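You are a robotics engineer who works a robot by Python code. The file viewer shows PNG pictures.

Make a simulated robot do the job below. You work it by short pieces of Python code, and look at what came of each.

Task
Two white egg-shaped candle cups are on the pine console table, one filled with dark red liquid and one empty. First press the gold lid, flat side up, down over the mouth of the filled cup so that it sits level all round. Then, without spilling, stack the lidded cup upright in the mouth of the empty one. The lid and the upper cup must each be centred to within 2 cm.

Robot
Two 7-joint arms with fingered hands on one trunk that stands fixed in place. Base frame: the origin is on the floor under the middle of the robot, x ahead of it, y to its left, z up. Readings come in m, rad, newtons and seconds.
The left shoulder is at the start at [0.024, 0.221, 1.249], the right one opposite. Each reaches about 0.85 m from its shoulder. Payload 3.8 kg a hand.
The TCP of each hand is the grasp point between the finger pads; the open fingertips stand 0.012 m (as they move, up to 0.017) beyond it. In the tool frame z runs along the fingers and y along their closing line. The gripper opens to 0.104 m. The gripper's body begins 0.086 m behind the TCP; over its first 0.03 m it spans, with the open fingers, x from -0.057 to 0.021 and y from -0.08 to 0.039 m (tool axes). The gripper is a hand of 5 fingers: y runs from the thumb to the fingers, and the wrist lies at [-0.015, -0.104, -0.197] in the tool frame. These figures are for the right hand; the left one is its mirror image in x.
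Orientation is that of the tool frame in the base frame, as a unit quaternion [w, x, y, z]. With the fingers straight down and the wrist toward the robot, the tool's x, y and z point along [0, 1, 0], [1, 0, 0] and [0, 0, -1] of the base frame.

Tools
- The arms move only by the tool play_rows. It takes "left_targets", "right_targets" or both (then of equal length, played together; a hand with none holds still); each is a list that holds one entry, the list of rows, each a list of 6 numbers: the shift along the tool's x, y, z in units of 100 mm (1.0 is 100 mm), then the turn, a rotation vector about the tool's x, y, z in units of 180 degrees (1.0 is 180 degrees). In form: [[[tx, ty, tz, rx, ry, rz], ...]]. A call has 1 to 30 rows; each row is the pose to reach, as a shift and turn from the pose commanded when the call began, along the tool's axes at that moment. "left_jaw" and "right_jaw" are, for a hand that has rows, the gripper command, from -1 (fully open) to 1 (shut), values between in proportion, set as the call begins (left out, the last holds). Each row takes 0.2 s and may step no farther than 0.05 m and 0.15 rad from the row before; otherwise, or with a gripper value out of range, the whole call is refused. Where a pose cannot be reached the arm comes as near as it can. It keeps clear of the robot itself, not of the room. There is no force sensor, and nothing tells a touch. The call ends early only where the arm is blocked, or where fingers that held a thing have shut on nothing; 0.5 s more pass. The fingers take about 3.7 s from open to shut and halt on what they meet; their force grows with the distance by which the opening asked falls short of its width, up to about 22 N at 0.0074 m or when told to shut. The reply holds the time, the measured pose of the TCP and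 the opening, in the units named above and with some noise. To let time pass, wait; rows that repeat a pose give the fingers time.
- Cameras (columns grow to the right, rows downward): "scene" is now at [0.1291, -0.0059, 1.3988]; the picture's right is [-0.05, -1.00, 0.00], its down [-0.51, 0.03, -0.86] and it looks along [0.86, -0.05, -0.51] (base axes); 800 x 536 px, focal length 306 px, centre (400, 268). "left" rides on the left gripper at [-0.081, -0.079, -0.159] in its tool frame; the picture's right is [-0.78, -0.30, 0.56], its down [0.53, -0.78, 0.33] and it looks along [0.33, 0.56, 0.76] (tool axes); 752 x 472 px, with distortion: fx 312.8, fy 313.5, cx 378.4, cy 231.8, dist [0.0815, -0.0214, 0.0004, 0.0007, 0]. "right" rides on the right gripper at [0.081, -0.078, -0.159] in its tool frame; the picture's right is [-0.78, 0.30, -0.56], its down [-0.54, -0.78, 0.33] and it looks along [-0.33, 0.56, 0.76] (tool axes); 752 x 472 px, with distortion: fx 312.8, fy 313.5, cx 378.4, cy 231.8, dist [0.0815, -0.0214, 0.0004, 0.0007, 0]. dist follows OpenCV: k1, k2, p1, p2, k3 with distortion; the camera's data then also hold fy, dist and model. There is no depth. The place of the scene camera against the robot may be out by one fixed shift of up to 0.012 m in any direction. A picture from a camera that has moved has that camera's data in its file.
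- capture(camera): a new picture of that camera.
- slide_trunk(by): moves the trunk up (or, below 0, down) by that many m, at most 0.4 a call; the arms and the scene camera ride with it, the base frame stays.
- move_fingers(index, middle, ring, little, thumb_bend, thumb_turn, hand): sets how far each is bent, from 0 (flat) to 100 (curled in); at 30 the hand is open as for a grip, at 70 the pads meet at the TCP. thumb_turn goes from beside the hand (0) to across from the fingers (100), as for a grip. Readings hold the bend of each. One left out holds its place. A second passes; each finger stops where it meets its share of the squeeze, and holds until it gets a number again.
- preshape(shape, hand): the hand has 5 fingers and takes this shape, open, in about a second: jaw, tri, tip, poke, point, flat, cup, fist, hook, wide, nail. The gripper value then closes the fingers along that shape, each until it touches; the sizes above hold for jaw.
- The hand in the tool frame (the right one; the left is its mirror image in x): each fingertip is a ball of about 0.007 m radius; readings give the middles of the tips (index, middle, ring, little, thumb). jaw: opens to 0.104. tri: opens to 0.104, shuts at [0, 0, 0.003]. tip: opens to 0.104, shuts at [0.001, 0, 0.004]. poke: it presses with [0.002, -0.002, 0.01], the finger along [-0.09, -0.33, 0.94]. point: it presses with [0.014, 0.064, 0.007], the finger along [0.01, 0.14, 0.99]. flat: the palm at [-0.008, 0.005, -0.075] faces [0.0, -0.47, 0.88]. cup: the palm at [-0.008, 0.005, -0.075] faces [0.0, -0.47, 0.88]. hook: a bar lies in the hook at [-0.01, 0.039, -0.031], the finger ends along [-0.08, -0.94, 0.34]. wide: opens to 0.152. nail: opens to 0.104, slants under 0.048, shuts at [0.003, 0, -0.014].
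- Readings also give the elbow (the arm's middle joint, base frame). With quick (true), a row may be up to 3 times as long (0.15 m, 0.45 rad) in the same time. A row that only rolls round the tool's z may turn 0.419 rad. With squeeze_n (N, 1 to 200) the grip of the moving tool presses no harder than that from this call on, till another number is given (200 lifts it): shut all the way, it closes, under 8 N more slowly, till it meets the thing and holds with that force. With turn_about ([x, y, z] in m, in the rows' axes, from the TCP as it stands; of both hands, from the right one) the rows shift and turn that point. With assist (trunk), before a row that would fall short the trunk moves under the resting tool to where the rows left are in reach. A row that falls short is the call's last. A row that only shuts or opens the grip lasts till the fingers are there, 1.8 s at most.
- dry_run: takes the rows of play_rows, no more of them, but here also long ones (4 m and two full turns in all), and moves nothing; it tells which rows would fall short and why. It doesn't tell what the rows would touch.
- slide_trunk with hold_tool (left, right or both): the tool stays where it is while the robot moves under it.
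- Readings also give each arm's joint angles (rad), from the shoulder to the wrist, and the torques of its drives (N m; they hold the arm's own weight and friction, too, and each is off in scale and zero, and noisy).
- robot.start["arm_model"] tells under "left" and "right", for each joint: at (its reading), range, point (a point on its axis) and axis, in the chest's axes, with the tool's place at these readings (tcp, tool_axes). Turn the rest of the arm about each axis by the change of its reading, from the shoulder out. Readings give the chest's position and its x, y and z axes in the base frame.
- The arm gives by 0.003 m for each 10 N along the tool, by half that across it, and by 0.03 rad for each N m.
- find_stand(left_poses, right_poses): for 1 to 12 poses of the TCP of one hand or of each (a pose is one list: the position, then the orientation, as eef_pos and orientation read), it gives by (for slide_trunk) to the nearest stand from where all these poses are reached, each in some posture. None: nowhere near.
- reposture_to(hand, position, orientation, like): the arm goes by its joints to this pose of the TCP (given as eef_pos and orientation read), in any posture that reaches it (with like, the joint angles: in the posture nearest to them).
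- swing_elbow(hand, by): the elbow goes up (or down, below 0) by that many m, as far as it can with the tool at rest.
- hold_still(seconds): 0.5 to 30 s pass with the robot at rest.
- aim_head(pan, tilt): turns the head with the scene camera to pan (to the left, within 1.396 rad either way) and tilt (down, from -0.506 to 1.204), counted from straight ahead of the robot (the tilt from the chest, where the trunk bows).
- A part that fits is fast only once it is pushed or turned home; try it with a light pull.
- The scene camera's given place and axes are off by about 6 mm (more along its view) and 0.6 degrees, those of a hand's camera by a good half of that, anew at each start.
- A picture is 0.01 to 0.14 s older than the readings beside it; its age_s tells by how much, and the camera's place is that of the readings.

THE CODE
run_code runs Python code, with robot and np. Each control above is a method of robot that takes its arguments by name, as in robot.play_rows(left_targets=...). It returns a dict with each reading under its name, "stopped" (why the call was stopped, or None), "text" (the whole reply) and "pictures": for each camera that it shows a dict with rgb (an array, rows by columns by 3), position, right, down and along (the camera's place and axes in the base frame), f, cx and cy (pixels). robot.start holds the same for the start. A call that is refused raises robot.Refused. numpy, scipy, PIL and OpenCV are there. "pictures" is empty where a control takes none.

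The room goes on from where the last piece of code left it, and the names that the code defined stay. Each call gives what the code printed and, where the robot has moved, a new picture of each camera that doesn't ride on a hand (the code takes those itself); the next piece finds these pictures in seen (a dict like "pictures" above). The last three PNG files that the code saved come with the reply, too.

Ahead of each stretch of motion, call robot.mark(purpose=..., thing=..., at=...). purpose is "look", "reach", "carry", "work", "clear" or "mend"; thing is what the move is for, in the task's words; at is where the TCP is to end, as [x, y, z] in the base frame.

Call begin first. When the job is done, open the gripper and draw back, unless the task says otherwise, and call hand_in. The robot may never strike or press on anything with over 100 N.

Request:
begin()

```text
The code runs in /workdir/runs/start0.
time: 0.0
left_eef_pos: [0.5325, 0.0627, 1.2367]
left_orientation: [-0.001, 0.707, 0.707, 0.0]
left_opening: 0.1035
left_shape: jaw
left_bend: [30.0, 30.0, 30.0, 30.0, 30.0, 97.0]
left_fingertips: [[-0.006, 0.0581, 0.0038], [0.0113, 0.0589, 0.0048], [0.0281, 0.0603, 0.0002], [0.043, 0.0563, -0.0178], [-0.0001, -0.0591, 0.0014]]
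left_joint angles: [1.578, 0.438, -0.974, 1.644, 0.956, -1.827, 0.935]
left_joint torques: [20.33, 1.47, 7.02, 4.74, -0.57, 0.25, 0.15]
left_elbow: [0.299, 0.3214, 1.2521]
right_eef_pos: [0.412, -0.2901, 1.2365]
right_orientation: [0.0, 0.707, 0.707, 0.0]
right_opening: 0.1035
right_shape: jaw
right_bend: [30.0, 30.0, 30.0, 30.0, 30.0, 97.0]
right_fingertips: [[0.0064, 0.0579, 0.0031], [-0.0107, 0.0592, 0.0041], [-0.0281, 0.0588, -0.0006], [-0.0428, 0.0573, -0.019], [0.0001, -0.0595, 0.0017]]
right_joint angles: [1.084, 1.152, -0.319, 2.15, 1.293, -1.861, 0.686]
right_joint torques: [9.24, 4.11, 5.49, -0.02, -0.52, 0.78, 0.03]
right_elbow: [0.1494, -0.4816, 1.2074]
trunk travel left (down, up): [-0.322, 0.135]
chest position: [-0.0156, 0.0004, 1.2507]
chest axes: [[0.9988, -0.0002, -0.0495], [0.0002, 1.0, 0.0001], [0.0495, -0.0001, 0.9988]]
head pan, tilt: [-0.054, 0.482]
at 0 s; pictures: scene
```

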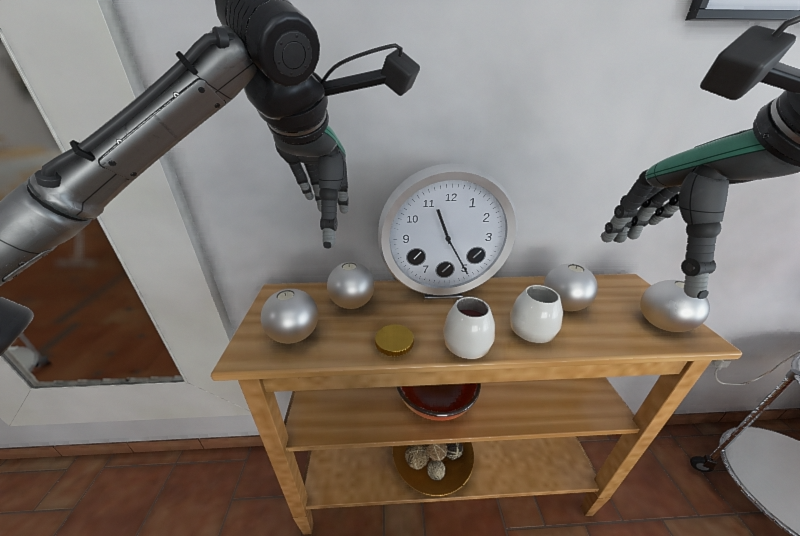

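```python
from PIL import Image
import cv2, json
print(robot.start.keys())
print(json.dumps(robot.start["arm_model"],default=str))
P={}
for c in ['scene','left','right']:
    r=robot.capture(camera=c)
    P[c]=r['pictures'][c]
    print({k:v for k,v in P[c].items() if k!='rgb'})
Image.fromarray(P['scene']['rgb'][240:400,340:620]).resize((1400,800),Image.BICUBIC).save('s.png')
Image.fromarray(P['left']['rgb']).resize((1504,944),Image.BICUBIC).save('l.png')
Image.fromarray(P['right']['rgb']).resize((1504,944),Image.BICUBIC).save('r.png')
```

```text
dict_keys(['stopped', 'text', 'time', 'left_eef_pos', 'left_orientation', 'left_opening', 'left_shape', 'left_bend', 'left_fingertips', 'left_joint angles', 'left_joint torques', 'left_elbow', 'right_eef_pos', 'right_orientation', 'right_opening', 'right_shape', 'right_bend', 'right_fingertips', 'right_joint angles', 'right_joint torques', 'right_elbow', 'trunk travel left (down, up)', 'chest position', 'chest axes', 'head pan, tilt', 'pictures', 'arm_model'])
{"left": {"at": [1.57813, 0.4379, -0.97302, 1.64445, 0.95714, -1.82788, 0.93497], "range": [[-1.15192, 2.96706], [-0.40143, 2.56563], [-2.56563, 2.56563], [0.03491, 2.51327], [-2.86234, 2.86234], [-2.00713, 2.00713], [-3.00197, 3.00197]], "point": [[0.0397, 0.1522, 0.0002], [0.0397, 0.2212, 0.0002], [0.1191, 0.2583, 0.0008], [0.3144, 0.3229, 0.0189], [0.3711, 0.2522, 0.0795], [0.4333, 0.0787, 0.2052], [0.4685, 0.0787, 0.1629]], "axis": [[0.0, -1.0, 0.0001], [-0.0075, 0.0001, 1.0], [-0.9056, -0.4241, -0.0068], [0.2449, -0.5097, -0.8247], [-0.2788, 0.7777, -0.5634], [-0.6181, -0.5943, -0.5145], [-0.6399, 0.0003, 0.7685]], "slides": [false, false, false, false, false, false, false], "tcp": [0.5472, 0.0636, 0.0132], "tool_axes": [[-0.0003, 1.0, -0.0006], [0.9988, 0.0003, 0.0486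], [0.0486, -0.0006, -0.9988]]}, "right": {"at": [1.08402, 1.15122, -0.31957, 2.14972, 1.29277, -1.86052, 0.68557], "range": [[-1.15192, 2.96706], [-0.40143, 2.56563], [-2.56563, 2.56563], [0.03491, 2.51327], [-2.86234, 2.86234], [-2.00713, 2.00713], [-3.00197, 3.00197]], "point": [[0.0397, -0.152, 0.0003], [0.0397, -0.221, 0.0003], [0.0713, -0.301, -0.0164], [0.1655, -0.4839, -0.0345], [0.2263, -0.4408, 0.0451], [0.3125, -0.3054, 0.2], [0.3478, -0.3054, 0.1577]], "axis": [[0.0, -1.0, 0.0001], [-0.4675, -0.0001, -0.884], [0.3601, -0.9133, -0.1904], [-0.6196, -0.3867, 0.683], [0.3867, 0.6069, 0.6944], [0.4868, -0.7738, 0.4052], [0.6401, 0.0004, -0.7683]], "slides": [false, false, false, false, false, false, false], "tcp": [0.4265, -0.2904, 0.0081], "tool_axes": [[-0.0005, 1.0, 0.0], [0.9988, 0.0005, 0.0489], [0.0489, 0.0001, -0.9988]]}}
{'position': array([ 0.1291, -0.0059,  1.3988]), 'right': array([-0.0546, -0.9985,  0.0026]), 'down': array([-0.5061,  0.0254, -0.8621]), 'along': array([ 0.8607, -0.0484, -0.5067]), 'f': 305.8, 'cx': 400.0, 'cy': 268.0, 'age_s': 0.039}
{'position': array([ 0.4534, -0.0178,  1.3939]), 'right': array([-0.297 , -0.7757, -0.5569]), 'down': array([-0.7774,  0.5351, -0.3307]), 'along': array([ 0.5545,  0.3346, -0.7619]), 'f': 312.8, 'cx': 378.4, 'cy': 231.8, 'fy': 313.5, 'dist': array([ 0.0815, -0.0214,  0.0004,  0.0007,  0.    ]), 'model': 'radial', 'age_s': 0.021}
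{'position': array([ 0.3334, -0.2098,  1.3955]), 'right': array([ 0.2976, -0.7766,  0.5554]), 'down': array([-0.7762, -0.5354, -0.3328]), 'along': array([ 0.5558, -0.3321, -0.7622]), 'f': 312.8, 'cx': 378.4, 'cy': 231.8, 'fy': 313.5, 'dist': array([ 0.0815, -0.0214,  0.0004,  0.0007,  0.    ]), 'model': 'radial', 'age_s': 0.041}
at 0 s; pictures: s.png, l.png, r.png
```

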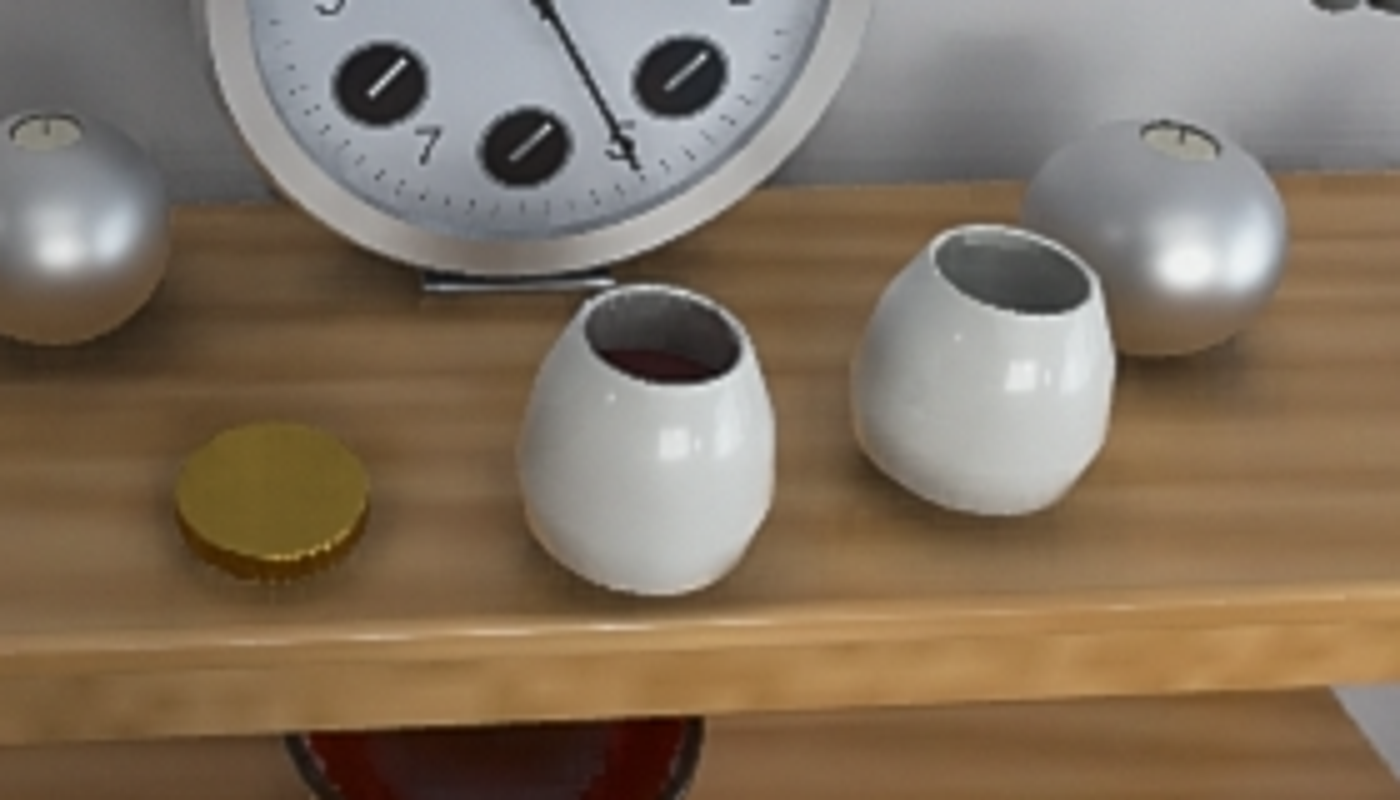

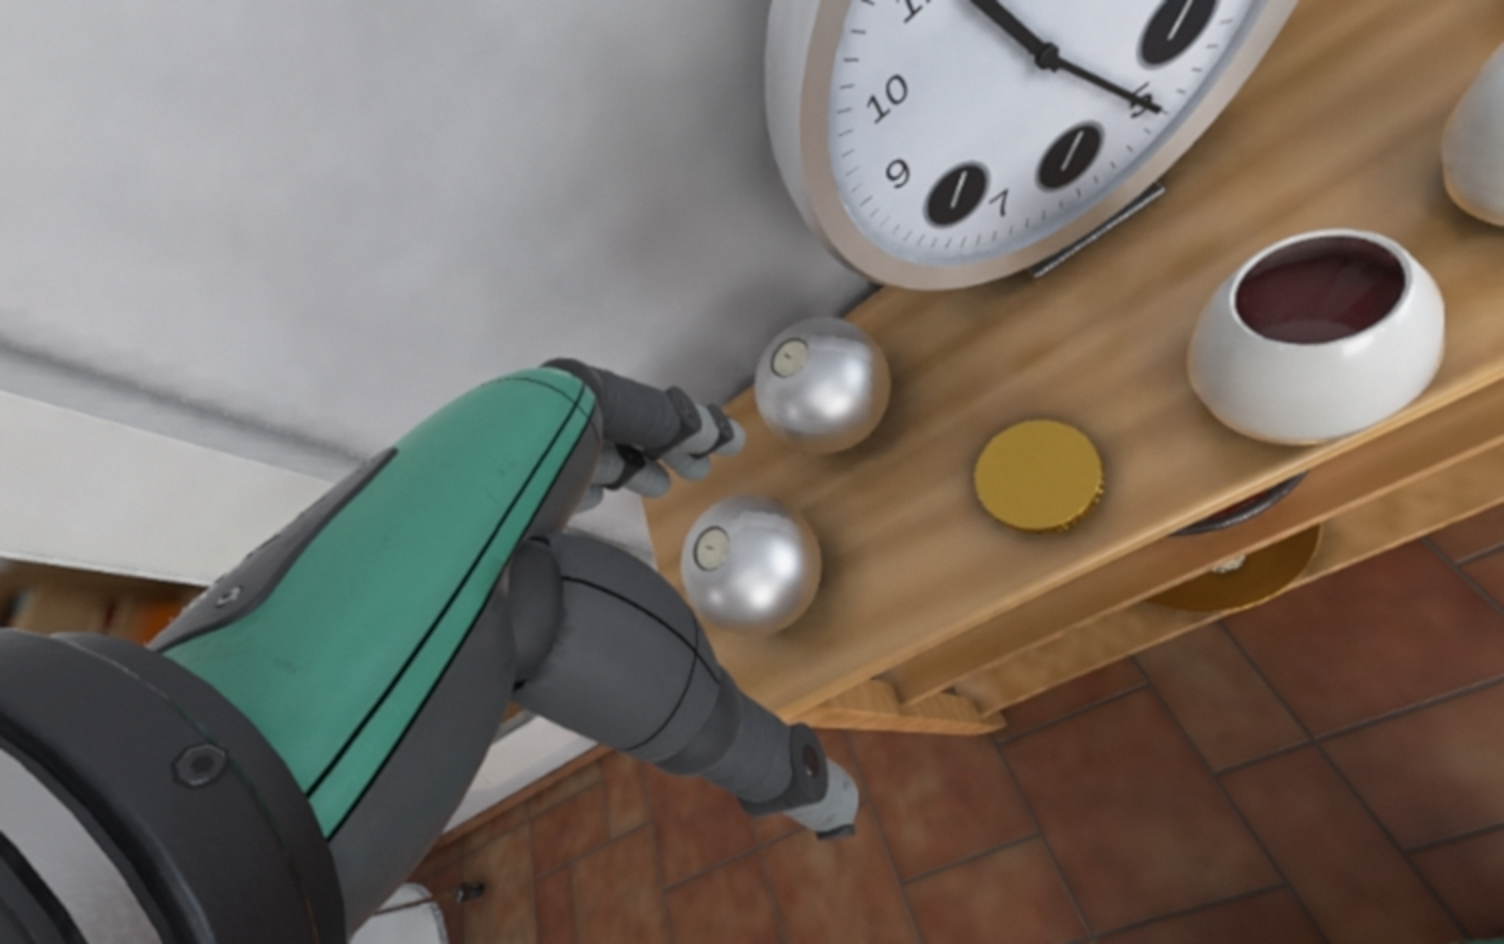

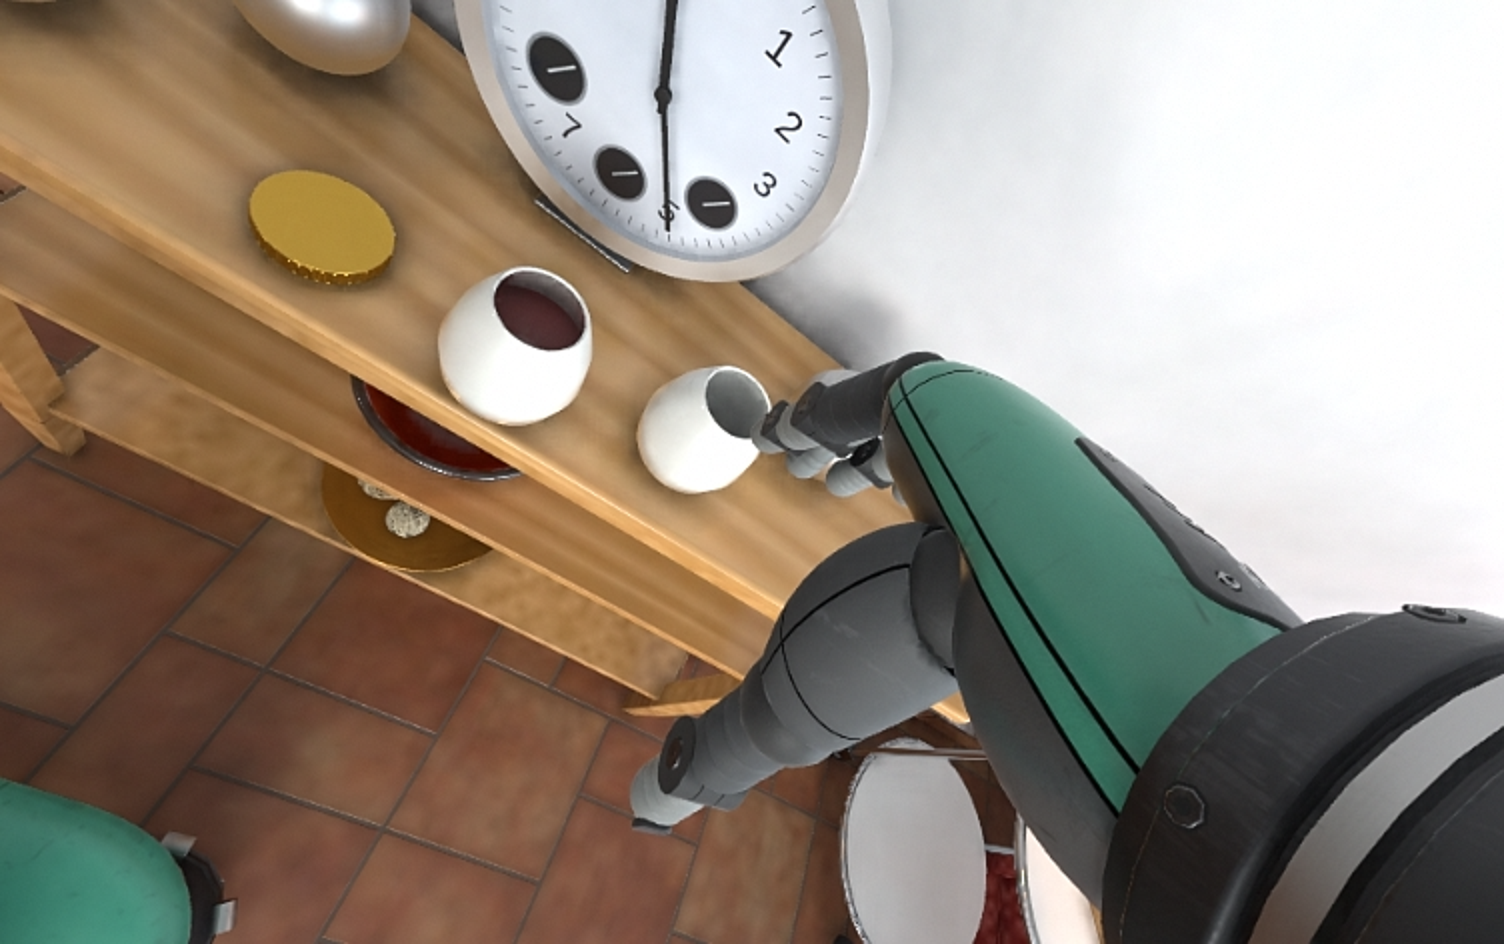

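```python
from scipy.spatial.transform import Rotation as Rot
from scipy.optimize import least_squares
from scipy import ndimage as ndi
def K(p): return np.array([[p['f'],0,p['cx']],[0,p.get('fy',p['f']),p['cy']],[0,0,1.]])
def D(p): return np.array(p.get('dist',np.zeros(5)),float)
def RC(p): return np.array([p['right'],p['down'],p['along']])
def ray(p,uv):
    uv=np.array(uv,float).reshape(-1,1,2)
    n=cv2.undistortPoints(uv,K(p),D(p)).reshape(-1,2)
    d=np.c_[n,np.ones(len(n))]@RC(p)
    return d/np.linalg.norm(d,axis=1)[:,None]
def proj(p,X):
    X=np.array(X,float).reshape(-1,3)
    c=(X-p['position'])@RC(p).T
    uv,_=cv2.projectPoints(c,np.zeros(3),np.zeros(3),K(p),D(p))
    return uv.reshape(-1,2)
def tri(obs):
    A=np.zeros((3,3));b=np.zeros(3)
    for p,uv in obs:
        d=ray(p,uv)[0];M=np.eye(3)-np.outer(d,d);A+=M;b+=M@p['position']
    X=np.linalg.solve(A,b)
    return X,[np.round(proj(p,X)[0]-uv,1) for p,uv in obs]
def onz(p,uv,z):
    d=ray(p,uv);t=(z-p['position'][2])/d[:,2]
    return p['position']+d*t[:,None]
S,L,R_=P['scene'],P['left'],P['right']
def sc(u,v): return (340+u/5,240+v/5)
print('lid',tri([(S,sc(273,490)),(L,(1038/2,474/2)),(R_,(322/2,221/2))]))
print('cup',tri([(S,sc(662,333)),(L,(1320/2,289/2)),(R_,(540/2,309/2))]))
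print('cup2',tri([(S,sc(1012,270)),(R_,(738/2,402/2))]))
print('clockc',tri([(S,sc(541,3)),(L,(1047/2,56/2)),(R_,(662/2,96/2))]))
print('standL',tri([(S,sc(424,288)),(L,(1036/2,274/2)),(R_,(536/2,203/2))]))
print('standR',tri([(S,sc(615,284)),(L,(1163/2,189/2)),(R_,(628/2,271/2))]))
print('ball',tri([(S,sc(47,131)),(L,(790/2,357/2))]))
print('ballf',tri([(S,(285.5,295)),(L,(711/2,548/2))]))
def crop(p,u,v,w=60,s=8,name=None,pts=None):
    u=int(u);v=int(v)
    im=Image.fromarray(p['rgb']).crop((u-w,v-w,u+w,v+w)).resize((2*w*s,2*w*s),Image.BICUBIC)
    a=np.array(im)
    if pts is not None:
        for q in pts:
            cv2.circle(a,(int((q[0]-(u-w))*s),int((q[1]-(v-w))*s)),1,(0,255,0),-1)
    if name: Image.fromarray(a).save(name)
    return a
```

```text
lid (array([ 0.64996117, -0.0207975 ,  0.90519853]), [array([-1.1,  0.7]), array([ 2.5, -0.4]), array([ 0.6, -1.6])])
cup (array([ 0.62290695, -0.18033583,  1.00773553]), [array([-1.6,  1.5]), array([ 5.8, -2.7]), array([ 0.5, -1.9])])
cup2 (array([ 0.64440602, -0.33802001,  1.02262547]), [array([-0.1, -0.1]), array([0. , 0.2])])
clockc (array([ 0.82656356, -0.16398611,  1.06231576]), [array([-1.5,  1.1]), array([ 3.6, -1.8]), array([ 1.3, -2. ])])
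standL (array([ 0.81328976, -0.11183726,  0.89305701]), [array([-0.7,  1.7]), array([ 2.9, -1. ]), array([ 0.6, -3.4])])
standR (array([ 0.81072874, -0.21599275,  0.89527942]), [array([-1.5,  1.3]), array([ 4. , -2.3]), array([ 0.6, -1.7])])
ball (array([0.79974177, 0.08535105, 1.01356111]), [array([-0.7, -0.2]), array([ 1. , -0.4])])
ballf (array([0.69157107, 0.21526391, 1.00678424]), [array([-0.4, -0.2]), array([ 0.6, -0.2])])
at 0 s; pictures: none, as the robot has not moved
```

```python
a=np.hstack([crop(S,395,340,40,7),crop(L,519,237,40,7),crop(R_,161,113,40,7)])
Image.fromarray(a).save('a.png')
a=np.hstack([crop(S,470,325,70,4),crop(L,660,165,70,4),crop(R_,260,170,70,4)])
Image.fromarray(a).save('b.png')
Image.fromarray(S['rgb']).resize((1600,1072),Image.BICUBIC).save('c.png')
```

```text
at 0 s; pictures: a.png, b.png, c.png
```

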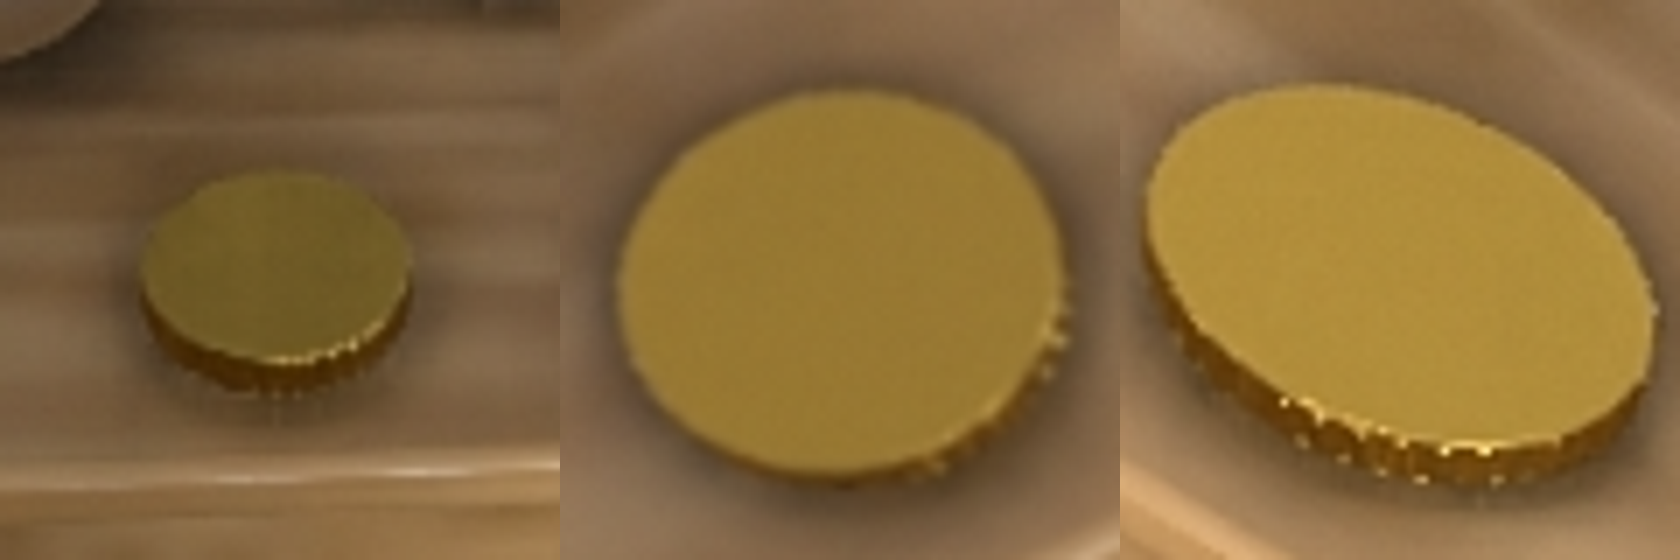

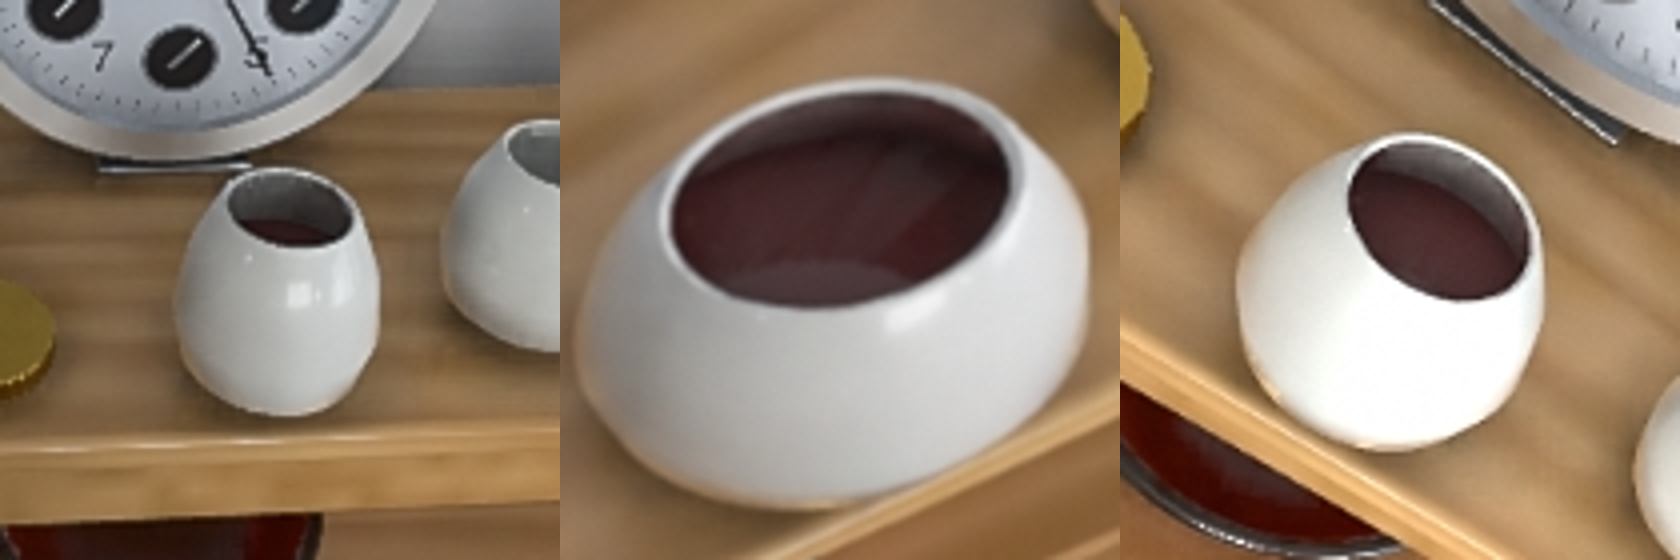

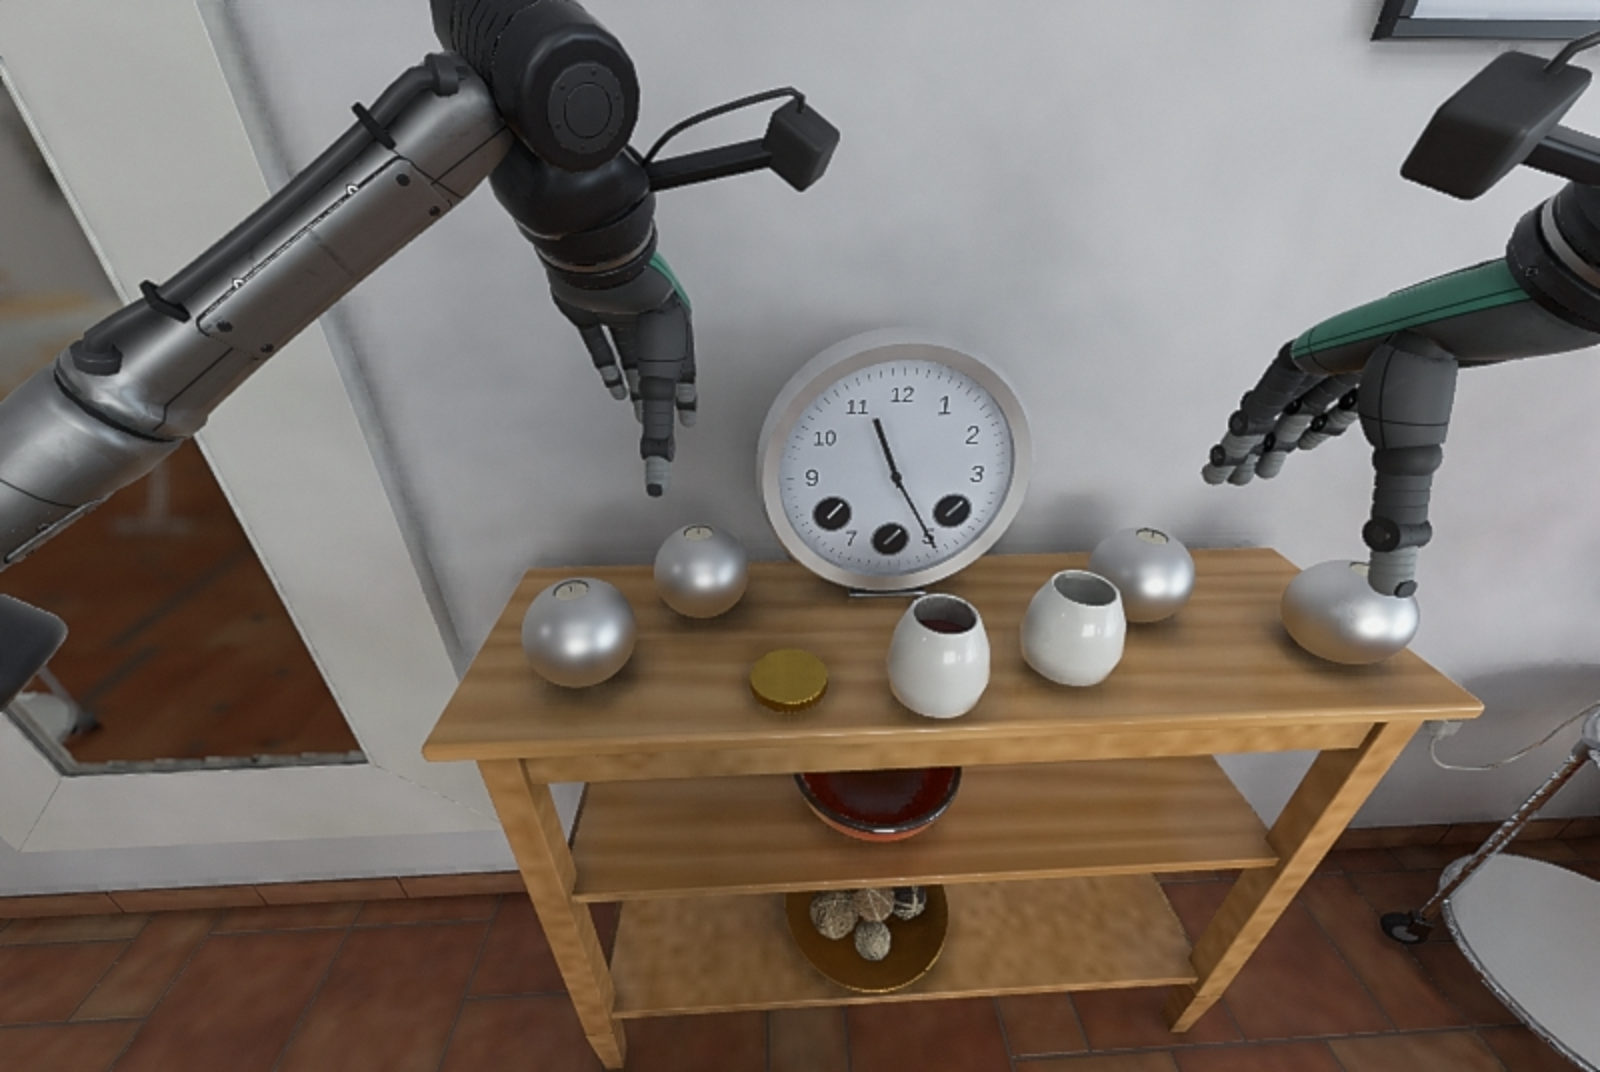

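```python
def circ(c,r,n=48):
    t=np.linspace(0,2*np.pi,n,endpoint=False)
    return np.array(c)+r*np.c_[np.cos(t),np.sin(t),0*t]
def edge_pts(p,uv,chan,sign,w=3.0):
    # uv closed curve; search along the outward normal for the strongest step of sign
    im=chan(p['rgb'].astype(float))
    tang=np.roll(uv,-1,0)-np.roll(uv,1,0);n=np.c_[tang[:,1],-tang[:,0]];n/=np.linalg.norm(n,axis=1)[:,None]
    if np.mean(np.sum(n*(uv-uv.mean(0)),1))<0:n=-n
    s=np.arange(-w-1,w+1.01,0.1);out=[]
    for q,m in zip(uv,n):
        x=q+s[:,None]*m
        v=ndi.map_coordinates(im,[x[:,1]-.5,x[:,0]-.5],order=3,mode='nearest')
        g=sign*ndi.gaussian_filter1d(v,5,order=1);g[:10]=-1e9;g[-10:]=-1e9
        out.append(x[np.argmax(g)])
    return np.array(out)
def fitcirc(p,uv,z):
    X=onz(p,uv,z)[:,:2]
    f=lambda q:np.linalg.norm(X-q[:2],axis=1)-q[2]
    q=least_squares(f,[*X.mean(0),.04],loss='soft_l1',f_scale=.0005).x
    return q,np.median(abs(f(q)))
gold=lambda a:a[...,1]-a[...,2]+0.3*a[...,1]
gray=lambda a:a.mean(-1)
E={}
for nm,z,r0,ch,sg,obs in [('lid',.905,.044,gold,-1,{'scene':sc(273,490),'left':(519,237),'right':(161,110.5)}),
    ('c1',1.008,.032,gray,1,{'scene':sc(662,333),'left':(660,144.5),'right':(270,154.5)}),
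    ('c2',1.008,.032,gray,1,{'scene':sc(1012,270),'right':(369.5,201)})]:
    for c,uv0 in obs.items():
        p=P[c];cen=onz(p,uv0,z)[0];r=r0
        for w in (3,2,1.2):
            uv=edge_pts(p,proj(p,circ(cen,r)),ch,sg,w)
            if nm=='c2' and c=='right': uv=uv[~((uv[:,0]>372)&(uv[:,1]>197))]
            q,e=fitcirc(p,uv,z);cen=np.array([q[0],q[1],z]);r=q[2]
        E[nm,c]=uv;print(nm,c,q.round(4),round(e,5))
a=np.hstack([crop(S,395,340,40,7,pts=E['lid','scene']),crop(L,519,237,40,7,pts=E['lid','left']),crop(R_,161,113,40,7,pts=E['lid','right'])])
b=np.hstack([crop(S,470,310,40,7,pts=E['c1','scene']),crop(L,660,145,56,5,pts=E['c1','left']),crop(R_,270,155,40,7,pts=E['c1','right'])])
c=np.hstack([crop(S,540,310,40,7,pts=E['c2','scene']),crop(R_,325,395,40,7,pts=proj(R_,np.array(robot.start['right_eef_pos'])+np.array(robot.start['right_fingertips'])[:,[1,0,2]]*[1,1,-1])),crop(R_,370,210,40,7,pts=E['c2','right'])])
Image.fromarray(np.vstack([a,b,c])).save('a.png')
```

```text
lid scene [ 0.6538 -0.0237  0.0443] 0.0006
lid left [ 0.653  -0.0159  0.0435] 0.0002
lid right [ 0.6482 -0.0243  0.0431] 0.00023
c1 scene [ 0.6247 -0.1842  0.0314] 0.00034
c1 left [ 0.6243 -0.174   0.0309] 7e-05
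c1 right [ 0.619  -0.1828  0.031 ] 0.00012
c2 scene [ 0.6626 -0.3503  0.0314] 0.00028
c2 right [ 0.6552 -0.3435  0.0307] 6e-05
at 0 s; pictures: a.png
```

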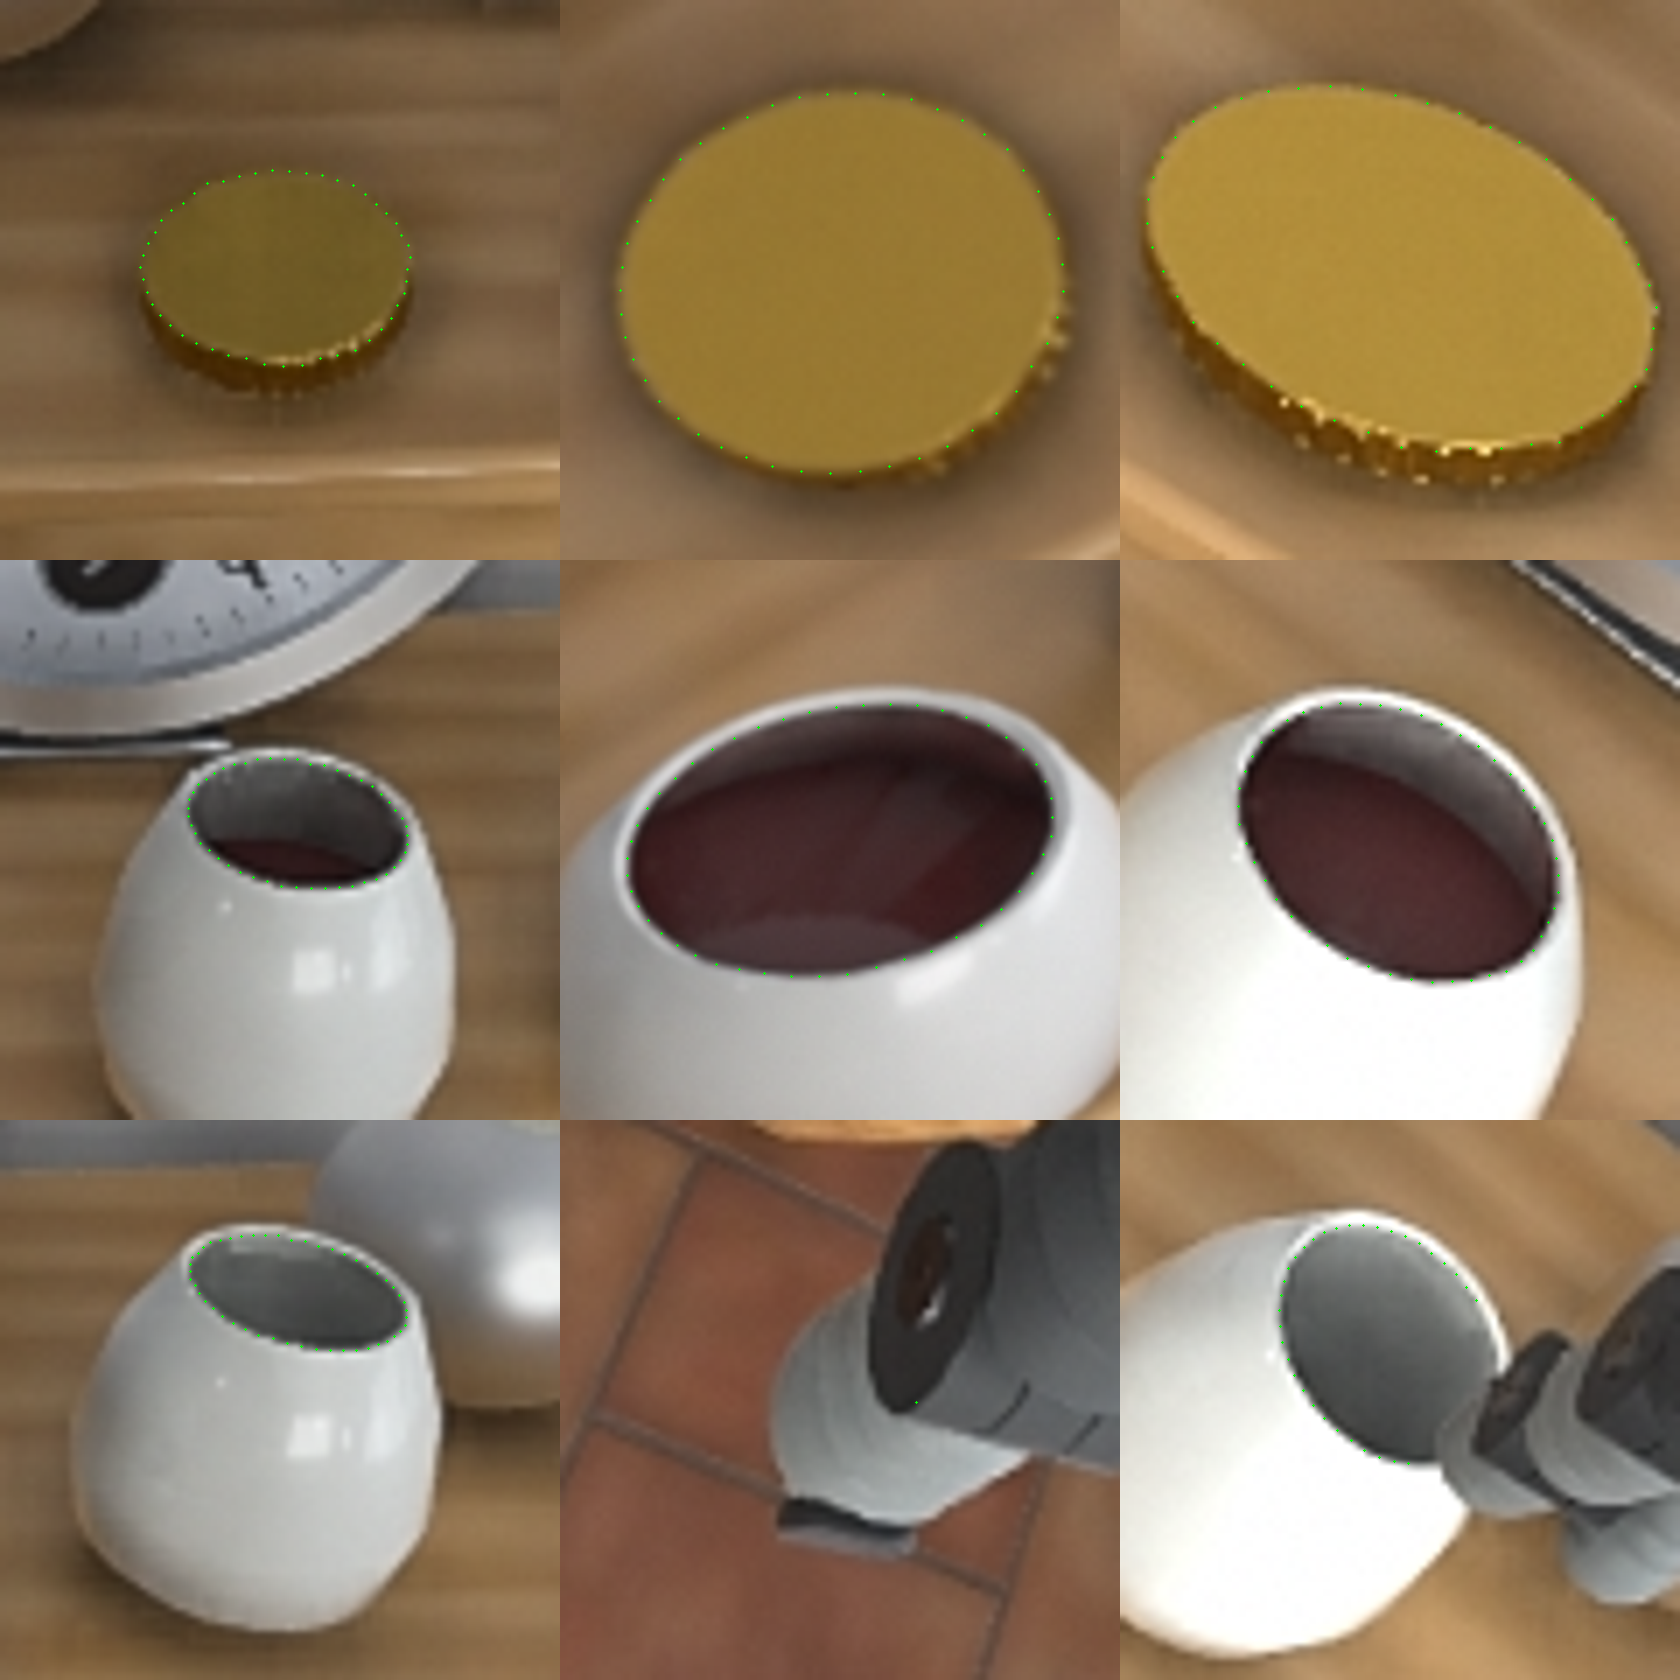

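```python
def Rq(q): return Rot.from_quat([q[1],q[2],q[3],q[0]]).as_matrix()
def qR(M):
    q=Rot.from_matrix(M).as_quat();return [q[3],q[0],q[1],q[2]]
def pose(r,h): return np.array(r[h+'_eef_pos']),Rq(r[h+'_orientation'])
def tips(r,h):
    p,M=pose(r,h);return p+np.array(r[h+'_fingertips'])@M.T
def ballpts(p,C,rad=.007,n=24):
    out=[]
    for c in np.reshape(C,(-1,3)):
        d=c-p['position'];d/=np.linalg.norm(d);a=np.cross(d,[0.1,0.2,1]);a/=np.linalg.norm(a);b=np.cross(d,a)
        t=np.linspace(0,2*np.pi,n,endpoint=False)
        out.append(proj(p,c+rad*(np.outer(np.cos(t),a)+np.outer(np.sin(t),b))))
    return np.vstack(out)
st=robot.start
tl,tr=tips(st,'left'),tips(st,'right')
a=np.hstack([crop(L,410,400,30,7,pts=ballpts(L,tl)),crop(L,350,225,30,7,pts=ballpts(L,tl)),crop(R_,330,395,30,7,pts=ballpts(R_,tr)),crop(R_,400,220,30,7,pts=ballpts(R_,tr))])
b=np.hstack([crop(S,327,235,21,10,pts=ballpts(S,tl)),crop(S,327,200,30,7,pts=ballpts(S,tl)),crop(S,697,283,21,10,pts=ballpts(S,tr)),crop(S,620,230,30,7,pts=ballpts(S,tr))])
Image.fromarray(np.vstack([a,b])).save('a.png')
Image.fromarray(np.hstack([crop(S,448,240,70,4),crop(L,520,70,93,3)[:,:].repeat(1,0)[np.r_[0:558,557,557]],crop(R_,330,70,70,4)])).save('b.png')
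```

```text
at 0 s; pictures: a.png, b.png
```

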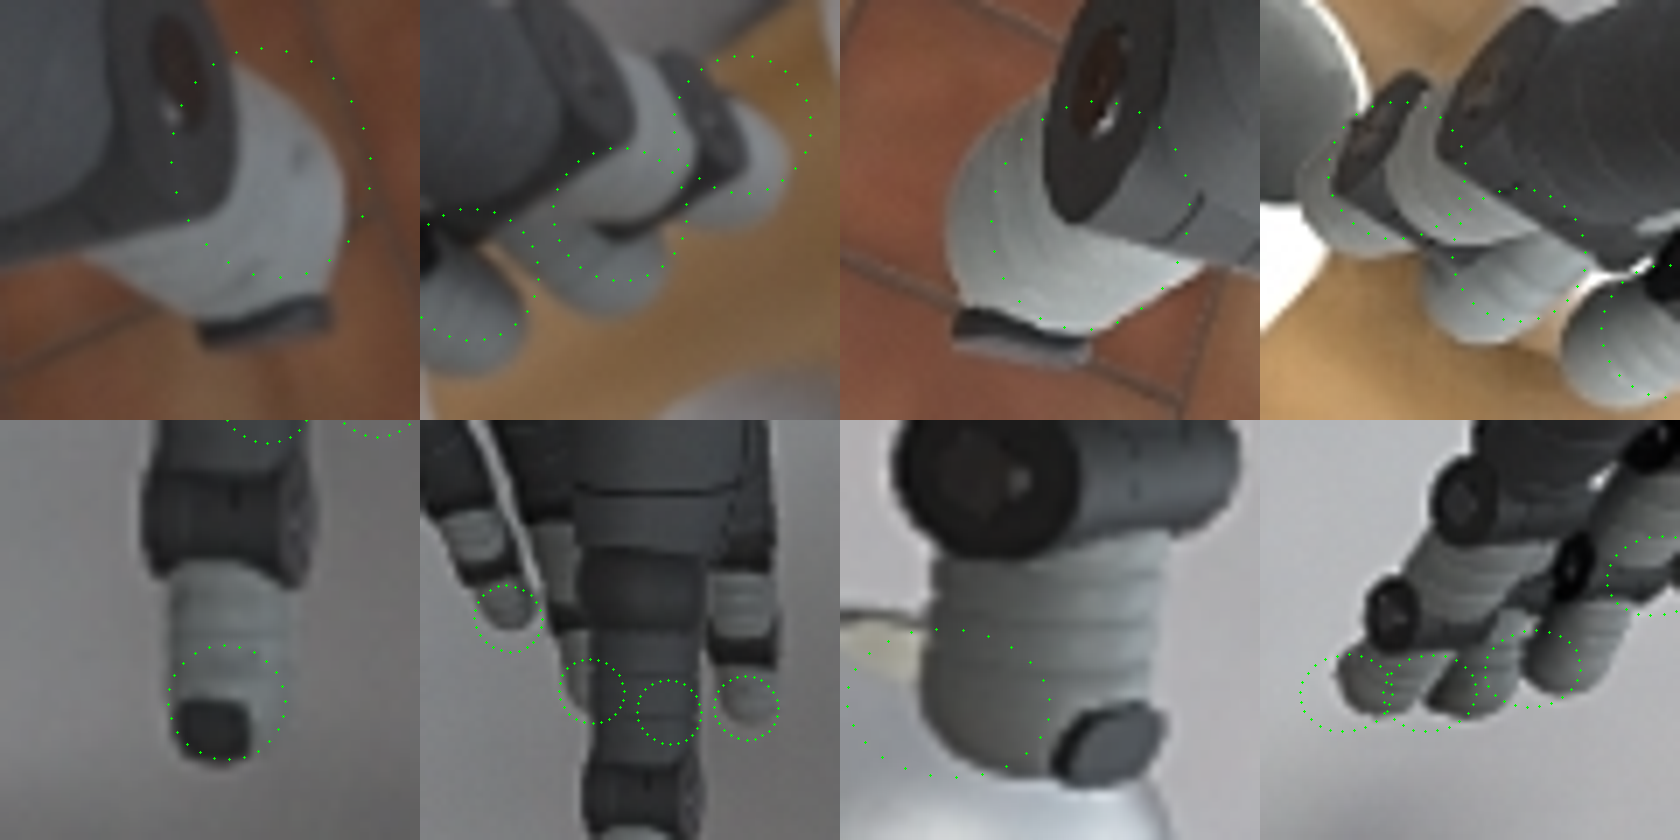

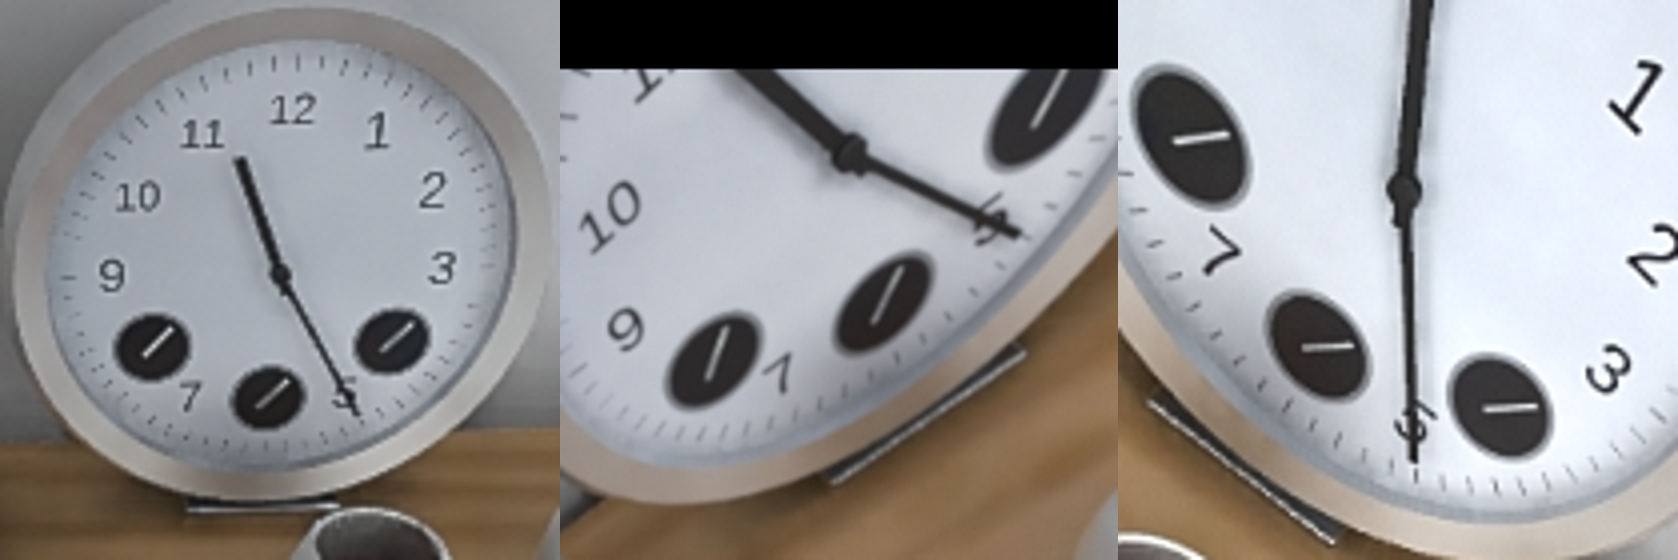

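```python
CI={'scene':0,'left':1,'right':2}
for c in P: P[c]['name']=c
CE=np.zeros((3,6))
def cor(p,ce=None):
    e=(CE if ce is None else ce)[CI[p['name']]]
    M=RC(p);U,_,Vt=np.linalg.svd(M);M=U@Vt
    q=dict(p);q['position']=p['position']+e[3:]@M
    M2=Rot.from_rotvec(e[:3]).as_matrix()@M
    q['right'],q['down'],q['along']=M2
    return q
s_=lambda u,v:(378+u/4,170+v/4);l_=lambda u,v:(427+(u-560)/3,-23+v/3);r_=lambda u,v:(260+(u-1118)/4,v/4)
PT={'d1':[(S,s_(152.5,346.5)),(L,l_(714,361)),(R_,r_(1191,137))],
'd2':[(S,s_(268,397)),(L,l_(884,303)),(R_,r_(1318,346))],
'd3':[(S,s_(392,341)),(R_,r_(1500,407))],
'cc':[(S,s_(280,274)),(L,l_(848,153)),(R_,r_(1404,190))],
'sl':[(S,s_(187,511)),(L,l_(834,483)),(R_,r_(1150,405))],
'sr':[(S,s_(340,508)),(L,l_(1024,353)),(R_,r_(1333,543))],
'b1':[(S,sc(47,131)),(L,(395,178.5))],'b2':[(S,(285.5,295)),(L,(355.5,274))]}
KN=[(L,tl[0],(364.4,219.9),2),(L,tl[1],(347.1,232.4),2),(L,tl[2],(327.1,240.6),2),(L,tl[4],(415.1,400.7),3),
(R_,tr[0],(384.1,218.6),2),(R_,tr[1],(401.6,230.9),2),(R_,tr[2],(421.4,240),2),(R_,tr[4],(329.4,397.6),3),
(S,tl[4],(328.8,242),1.5),(S,tl[0],(343.4,209.6),1),(S,tl[3],(309.3,196.1),1),(S,tr[4],(694.5,290),2.5),(S,tr[0],(606.9,237.4),1.3),(S,tr[1],(619.6,237.7),1.3),(S,tr[2],(633.6,234.3),1.3)]
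CR={'lid':[(P[c],E['lid',c]) for c in P],'c1':[(P[c],E['c1',c]) for c in P],'c2':[(P[c],E['c2',c]) for c in ('scene','right')]}
C0={'lid':[.65,-.02,.905,.043],'c1':[.622,-.18,1.008,.031],'c2':[.657,-.345,1.008,.031]}
def BA():
    global CE,XP,XC
    pk=list(PT);ck=list(CR)
    x0=np.r_[CE.ravel(),np.concatenate([tri(PT[k])[0] for k in pk]),np.concatenate([C0[k] for k in ck])]
    sig=np.array([[.007]*3+[.007]*3,[.005]*3+[.003]*3,[.005]*3+[.003]*3])
    def f(x):
        ce=x[:18].reshape(3,6);X=x[18:18+3*len(pk)].reshape(-1,3);C=x[18+3*len(pk):].reshape(-1,4)
        cache={}
        def cc(p):
            if id(p) not in cache: cache[id(p)]=cor(p,ce)
            return cache[id(p)]
        res=[(ce/sig).ravel()]
        for k,Xk in zip(pk,X):
            for p,uv in PT[k]: res.append((proj(cc(p),Xk)[0]-uv)/.5)
        for p,Xk,uv,s in KN: res.append((proj(cc(p),Xk)[0]-uv)/s)
        for k,c in zip(ck,C):
            for p,uv in CR[k]:
                q=cc(p);Y=onz(q,uv,c[2]);sc_=q['f']/np.linalg.norm(c[:3]-q['position'])
                res.append((np.linalg.norm(Y[:,:2]-c[:2],axis=1)-c[3])*sc_/1.2)
        i,j=ck.index('c1'),ck.index('c2')
        res.append((C[i,2:]-C[j,2:])/.0003)
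        return np.concatenate(res)
    o=least_squares(f,x0,x_scale=.003,loss='soft_l1');x=o.x
    sd=np.sqrt(np.diag(np.linalg.inv(o.jac.T@o.jac)))
    CE=x[:18].reshape(3,6);XP=dict(zip(pk,x[18:18+3*len(pk)].reshape(-1,3)));XC=dict(zip(ck,x[18+3*len(pk):].reshape(-1,4)))
    print('cost',o.cost);print(CE.round(4))
    for k,s in zip(ck,sd[18+3*len(pk):].reshape(-1,4)):print(k,XC[k].round(4),s.round(4))
    print([tuple((proj(cor(p),Xk)[0]-uv).round(1).tolist()) for p,Xk,uv,s in KN])
np.set_printoptions(suppress=True,precision=4,linewidth=150)
BA();print(XP)
```

```text
cost 13.10589437566422
[[ 0.0031 -0.0002 -0.0011 -0.0018 -0.0002  0.0067]
 [-0.     -0.0033  0.0021  0.0006 -0.0049 -0.0023]
 [-0.0028 -0.0039 -0.001   0.0032 -0.002  -0.0033]]
lid [ 0.6577 -0.0217  0.9007  0.0442] [0.0031 0.0011 0.0042 0.0004]
c1 [ 0.6304 -0.1831  1.0023  0.0317] [0.0025 0.001  0.003  0.0003]
c2 [ 0.6679 -0.3491  1.0023  0.0317] [0.0028 0.002  0.003  0.0003]
[(-0.1, -0.1), (-0.1, -0.2), (-1.1, 0.0), (0.3, -0.1), (-0.3, -0.4), (-0.5, -0.9), (0.7, 0.7), (-0.0, -0.3), (-0.0, -0.9), (0.4, -0.0), (0.0, 0.6), (0.7, -0.2), (0.2, 0.1), (-0.3, -0.2), (0.6, -0.3)]
{'d1': array([ 0.8321, -0.0863,  1.0155]), 'd2': array([ 0.8313, -0.1652,  0.9753]), 'd3': array([ 0.8318, -0.2439,  1.0152]), 'cc': array([ 0.8309, -0.165 ,  1.0653]), 'sl': array([ 0.8193, -0.1136,  0.8897]), 'sr': array([ 0.8174, -0.2185,  0.8922]), 'b1': array([0.8152, 0.0861, 1.0015]), 'b2': array([0.6995, 0.2169, 0.9993])}
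at 0 s; pictures: none, as the robot has not moved
```

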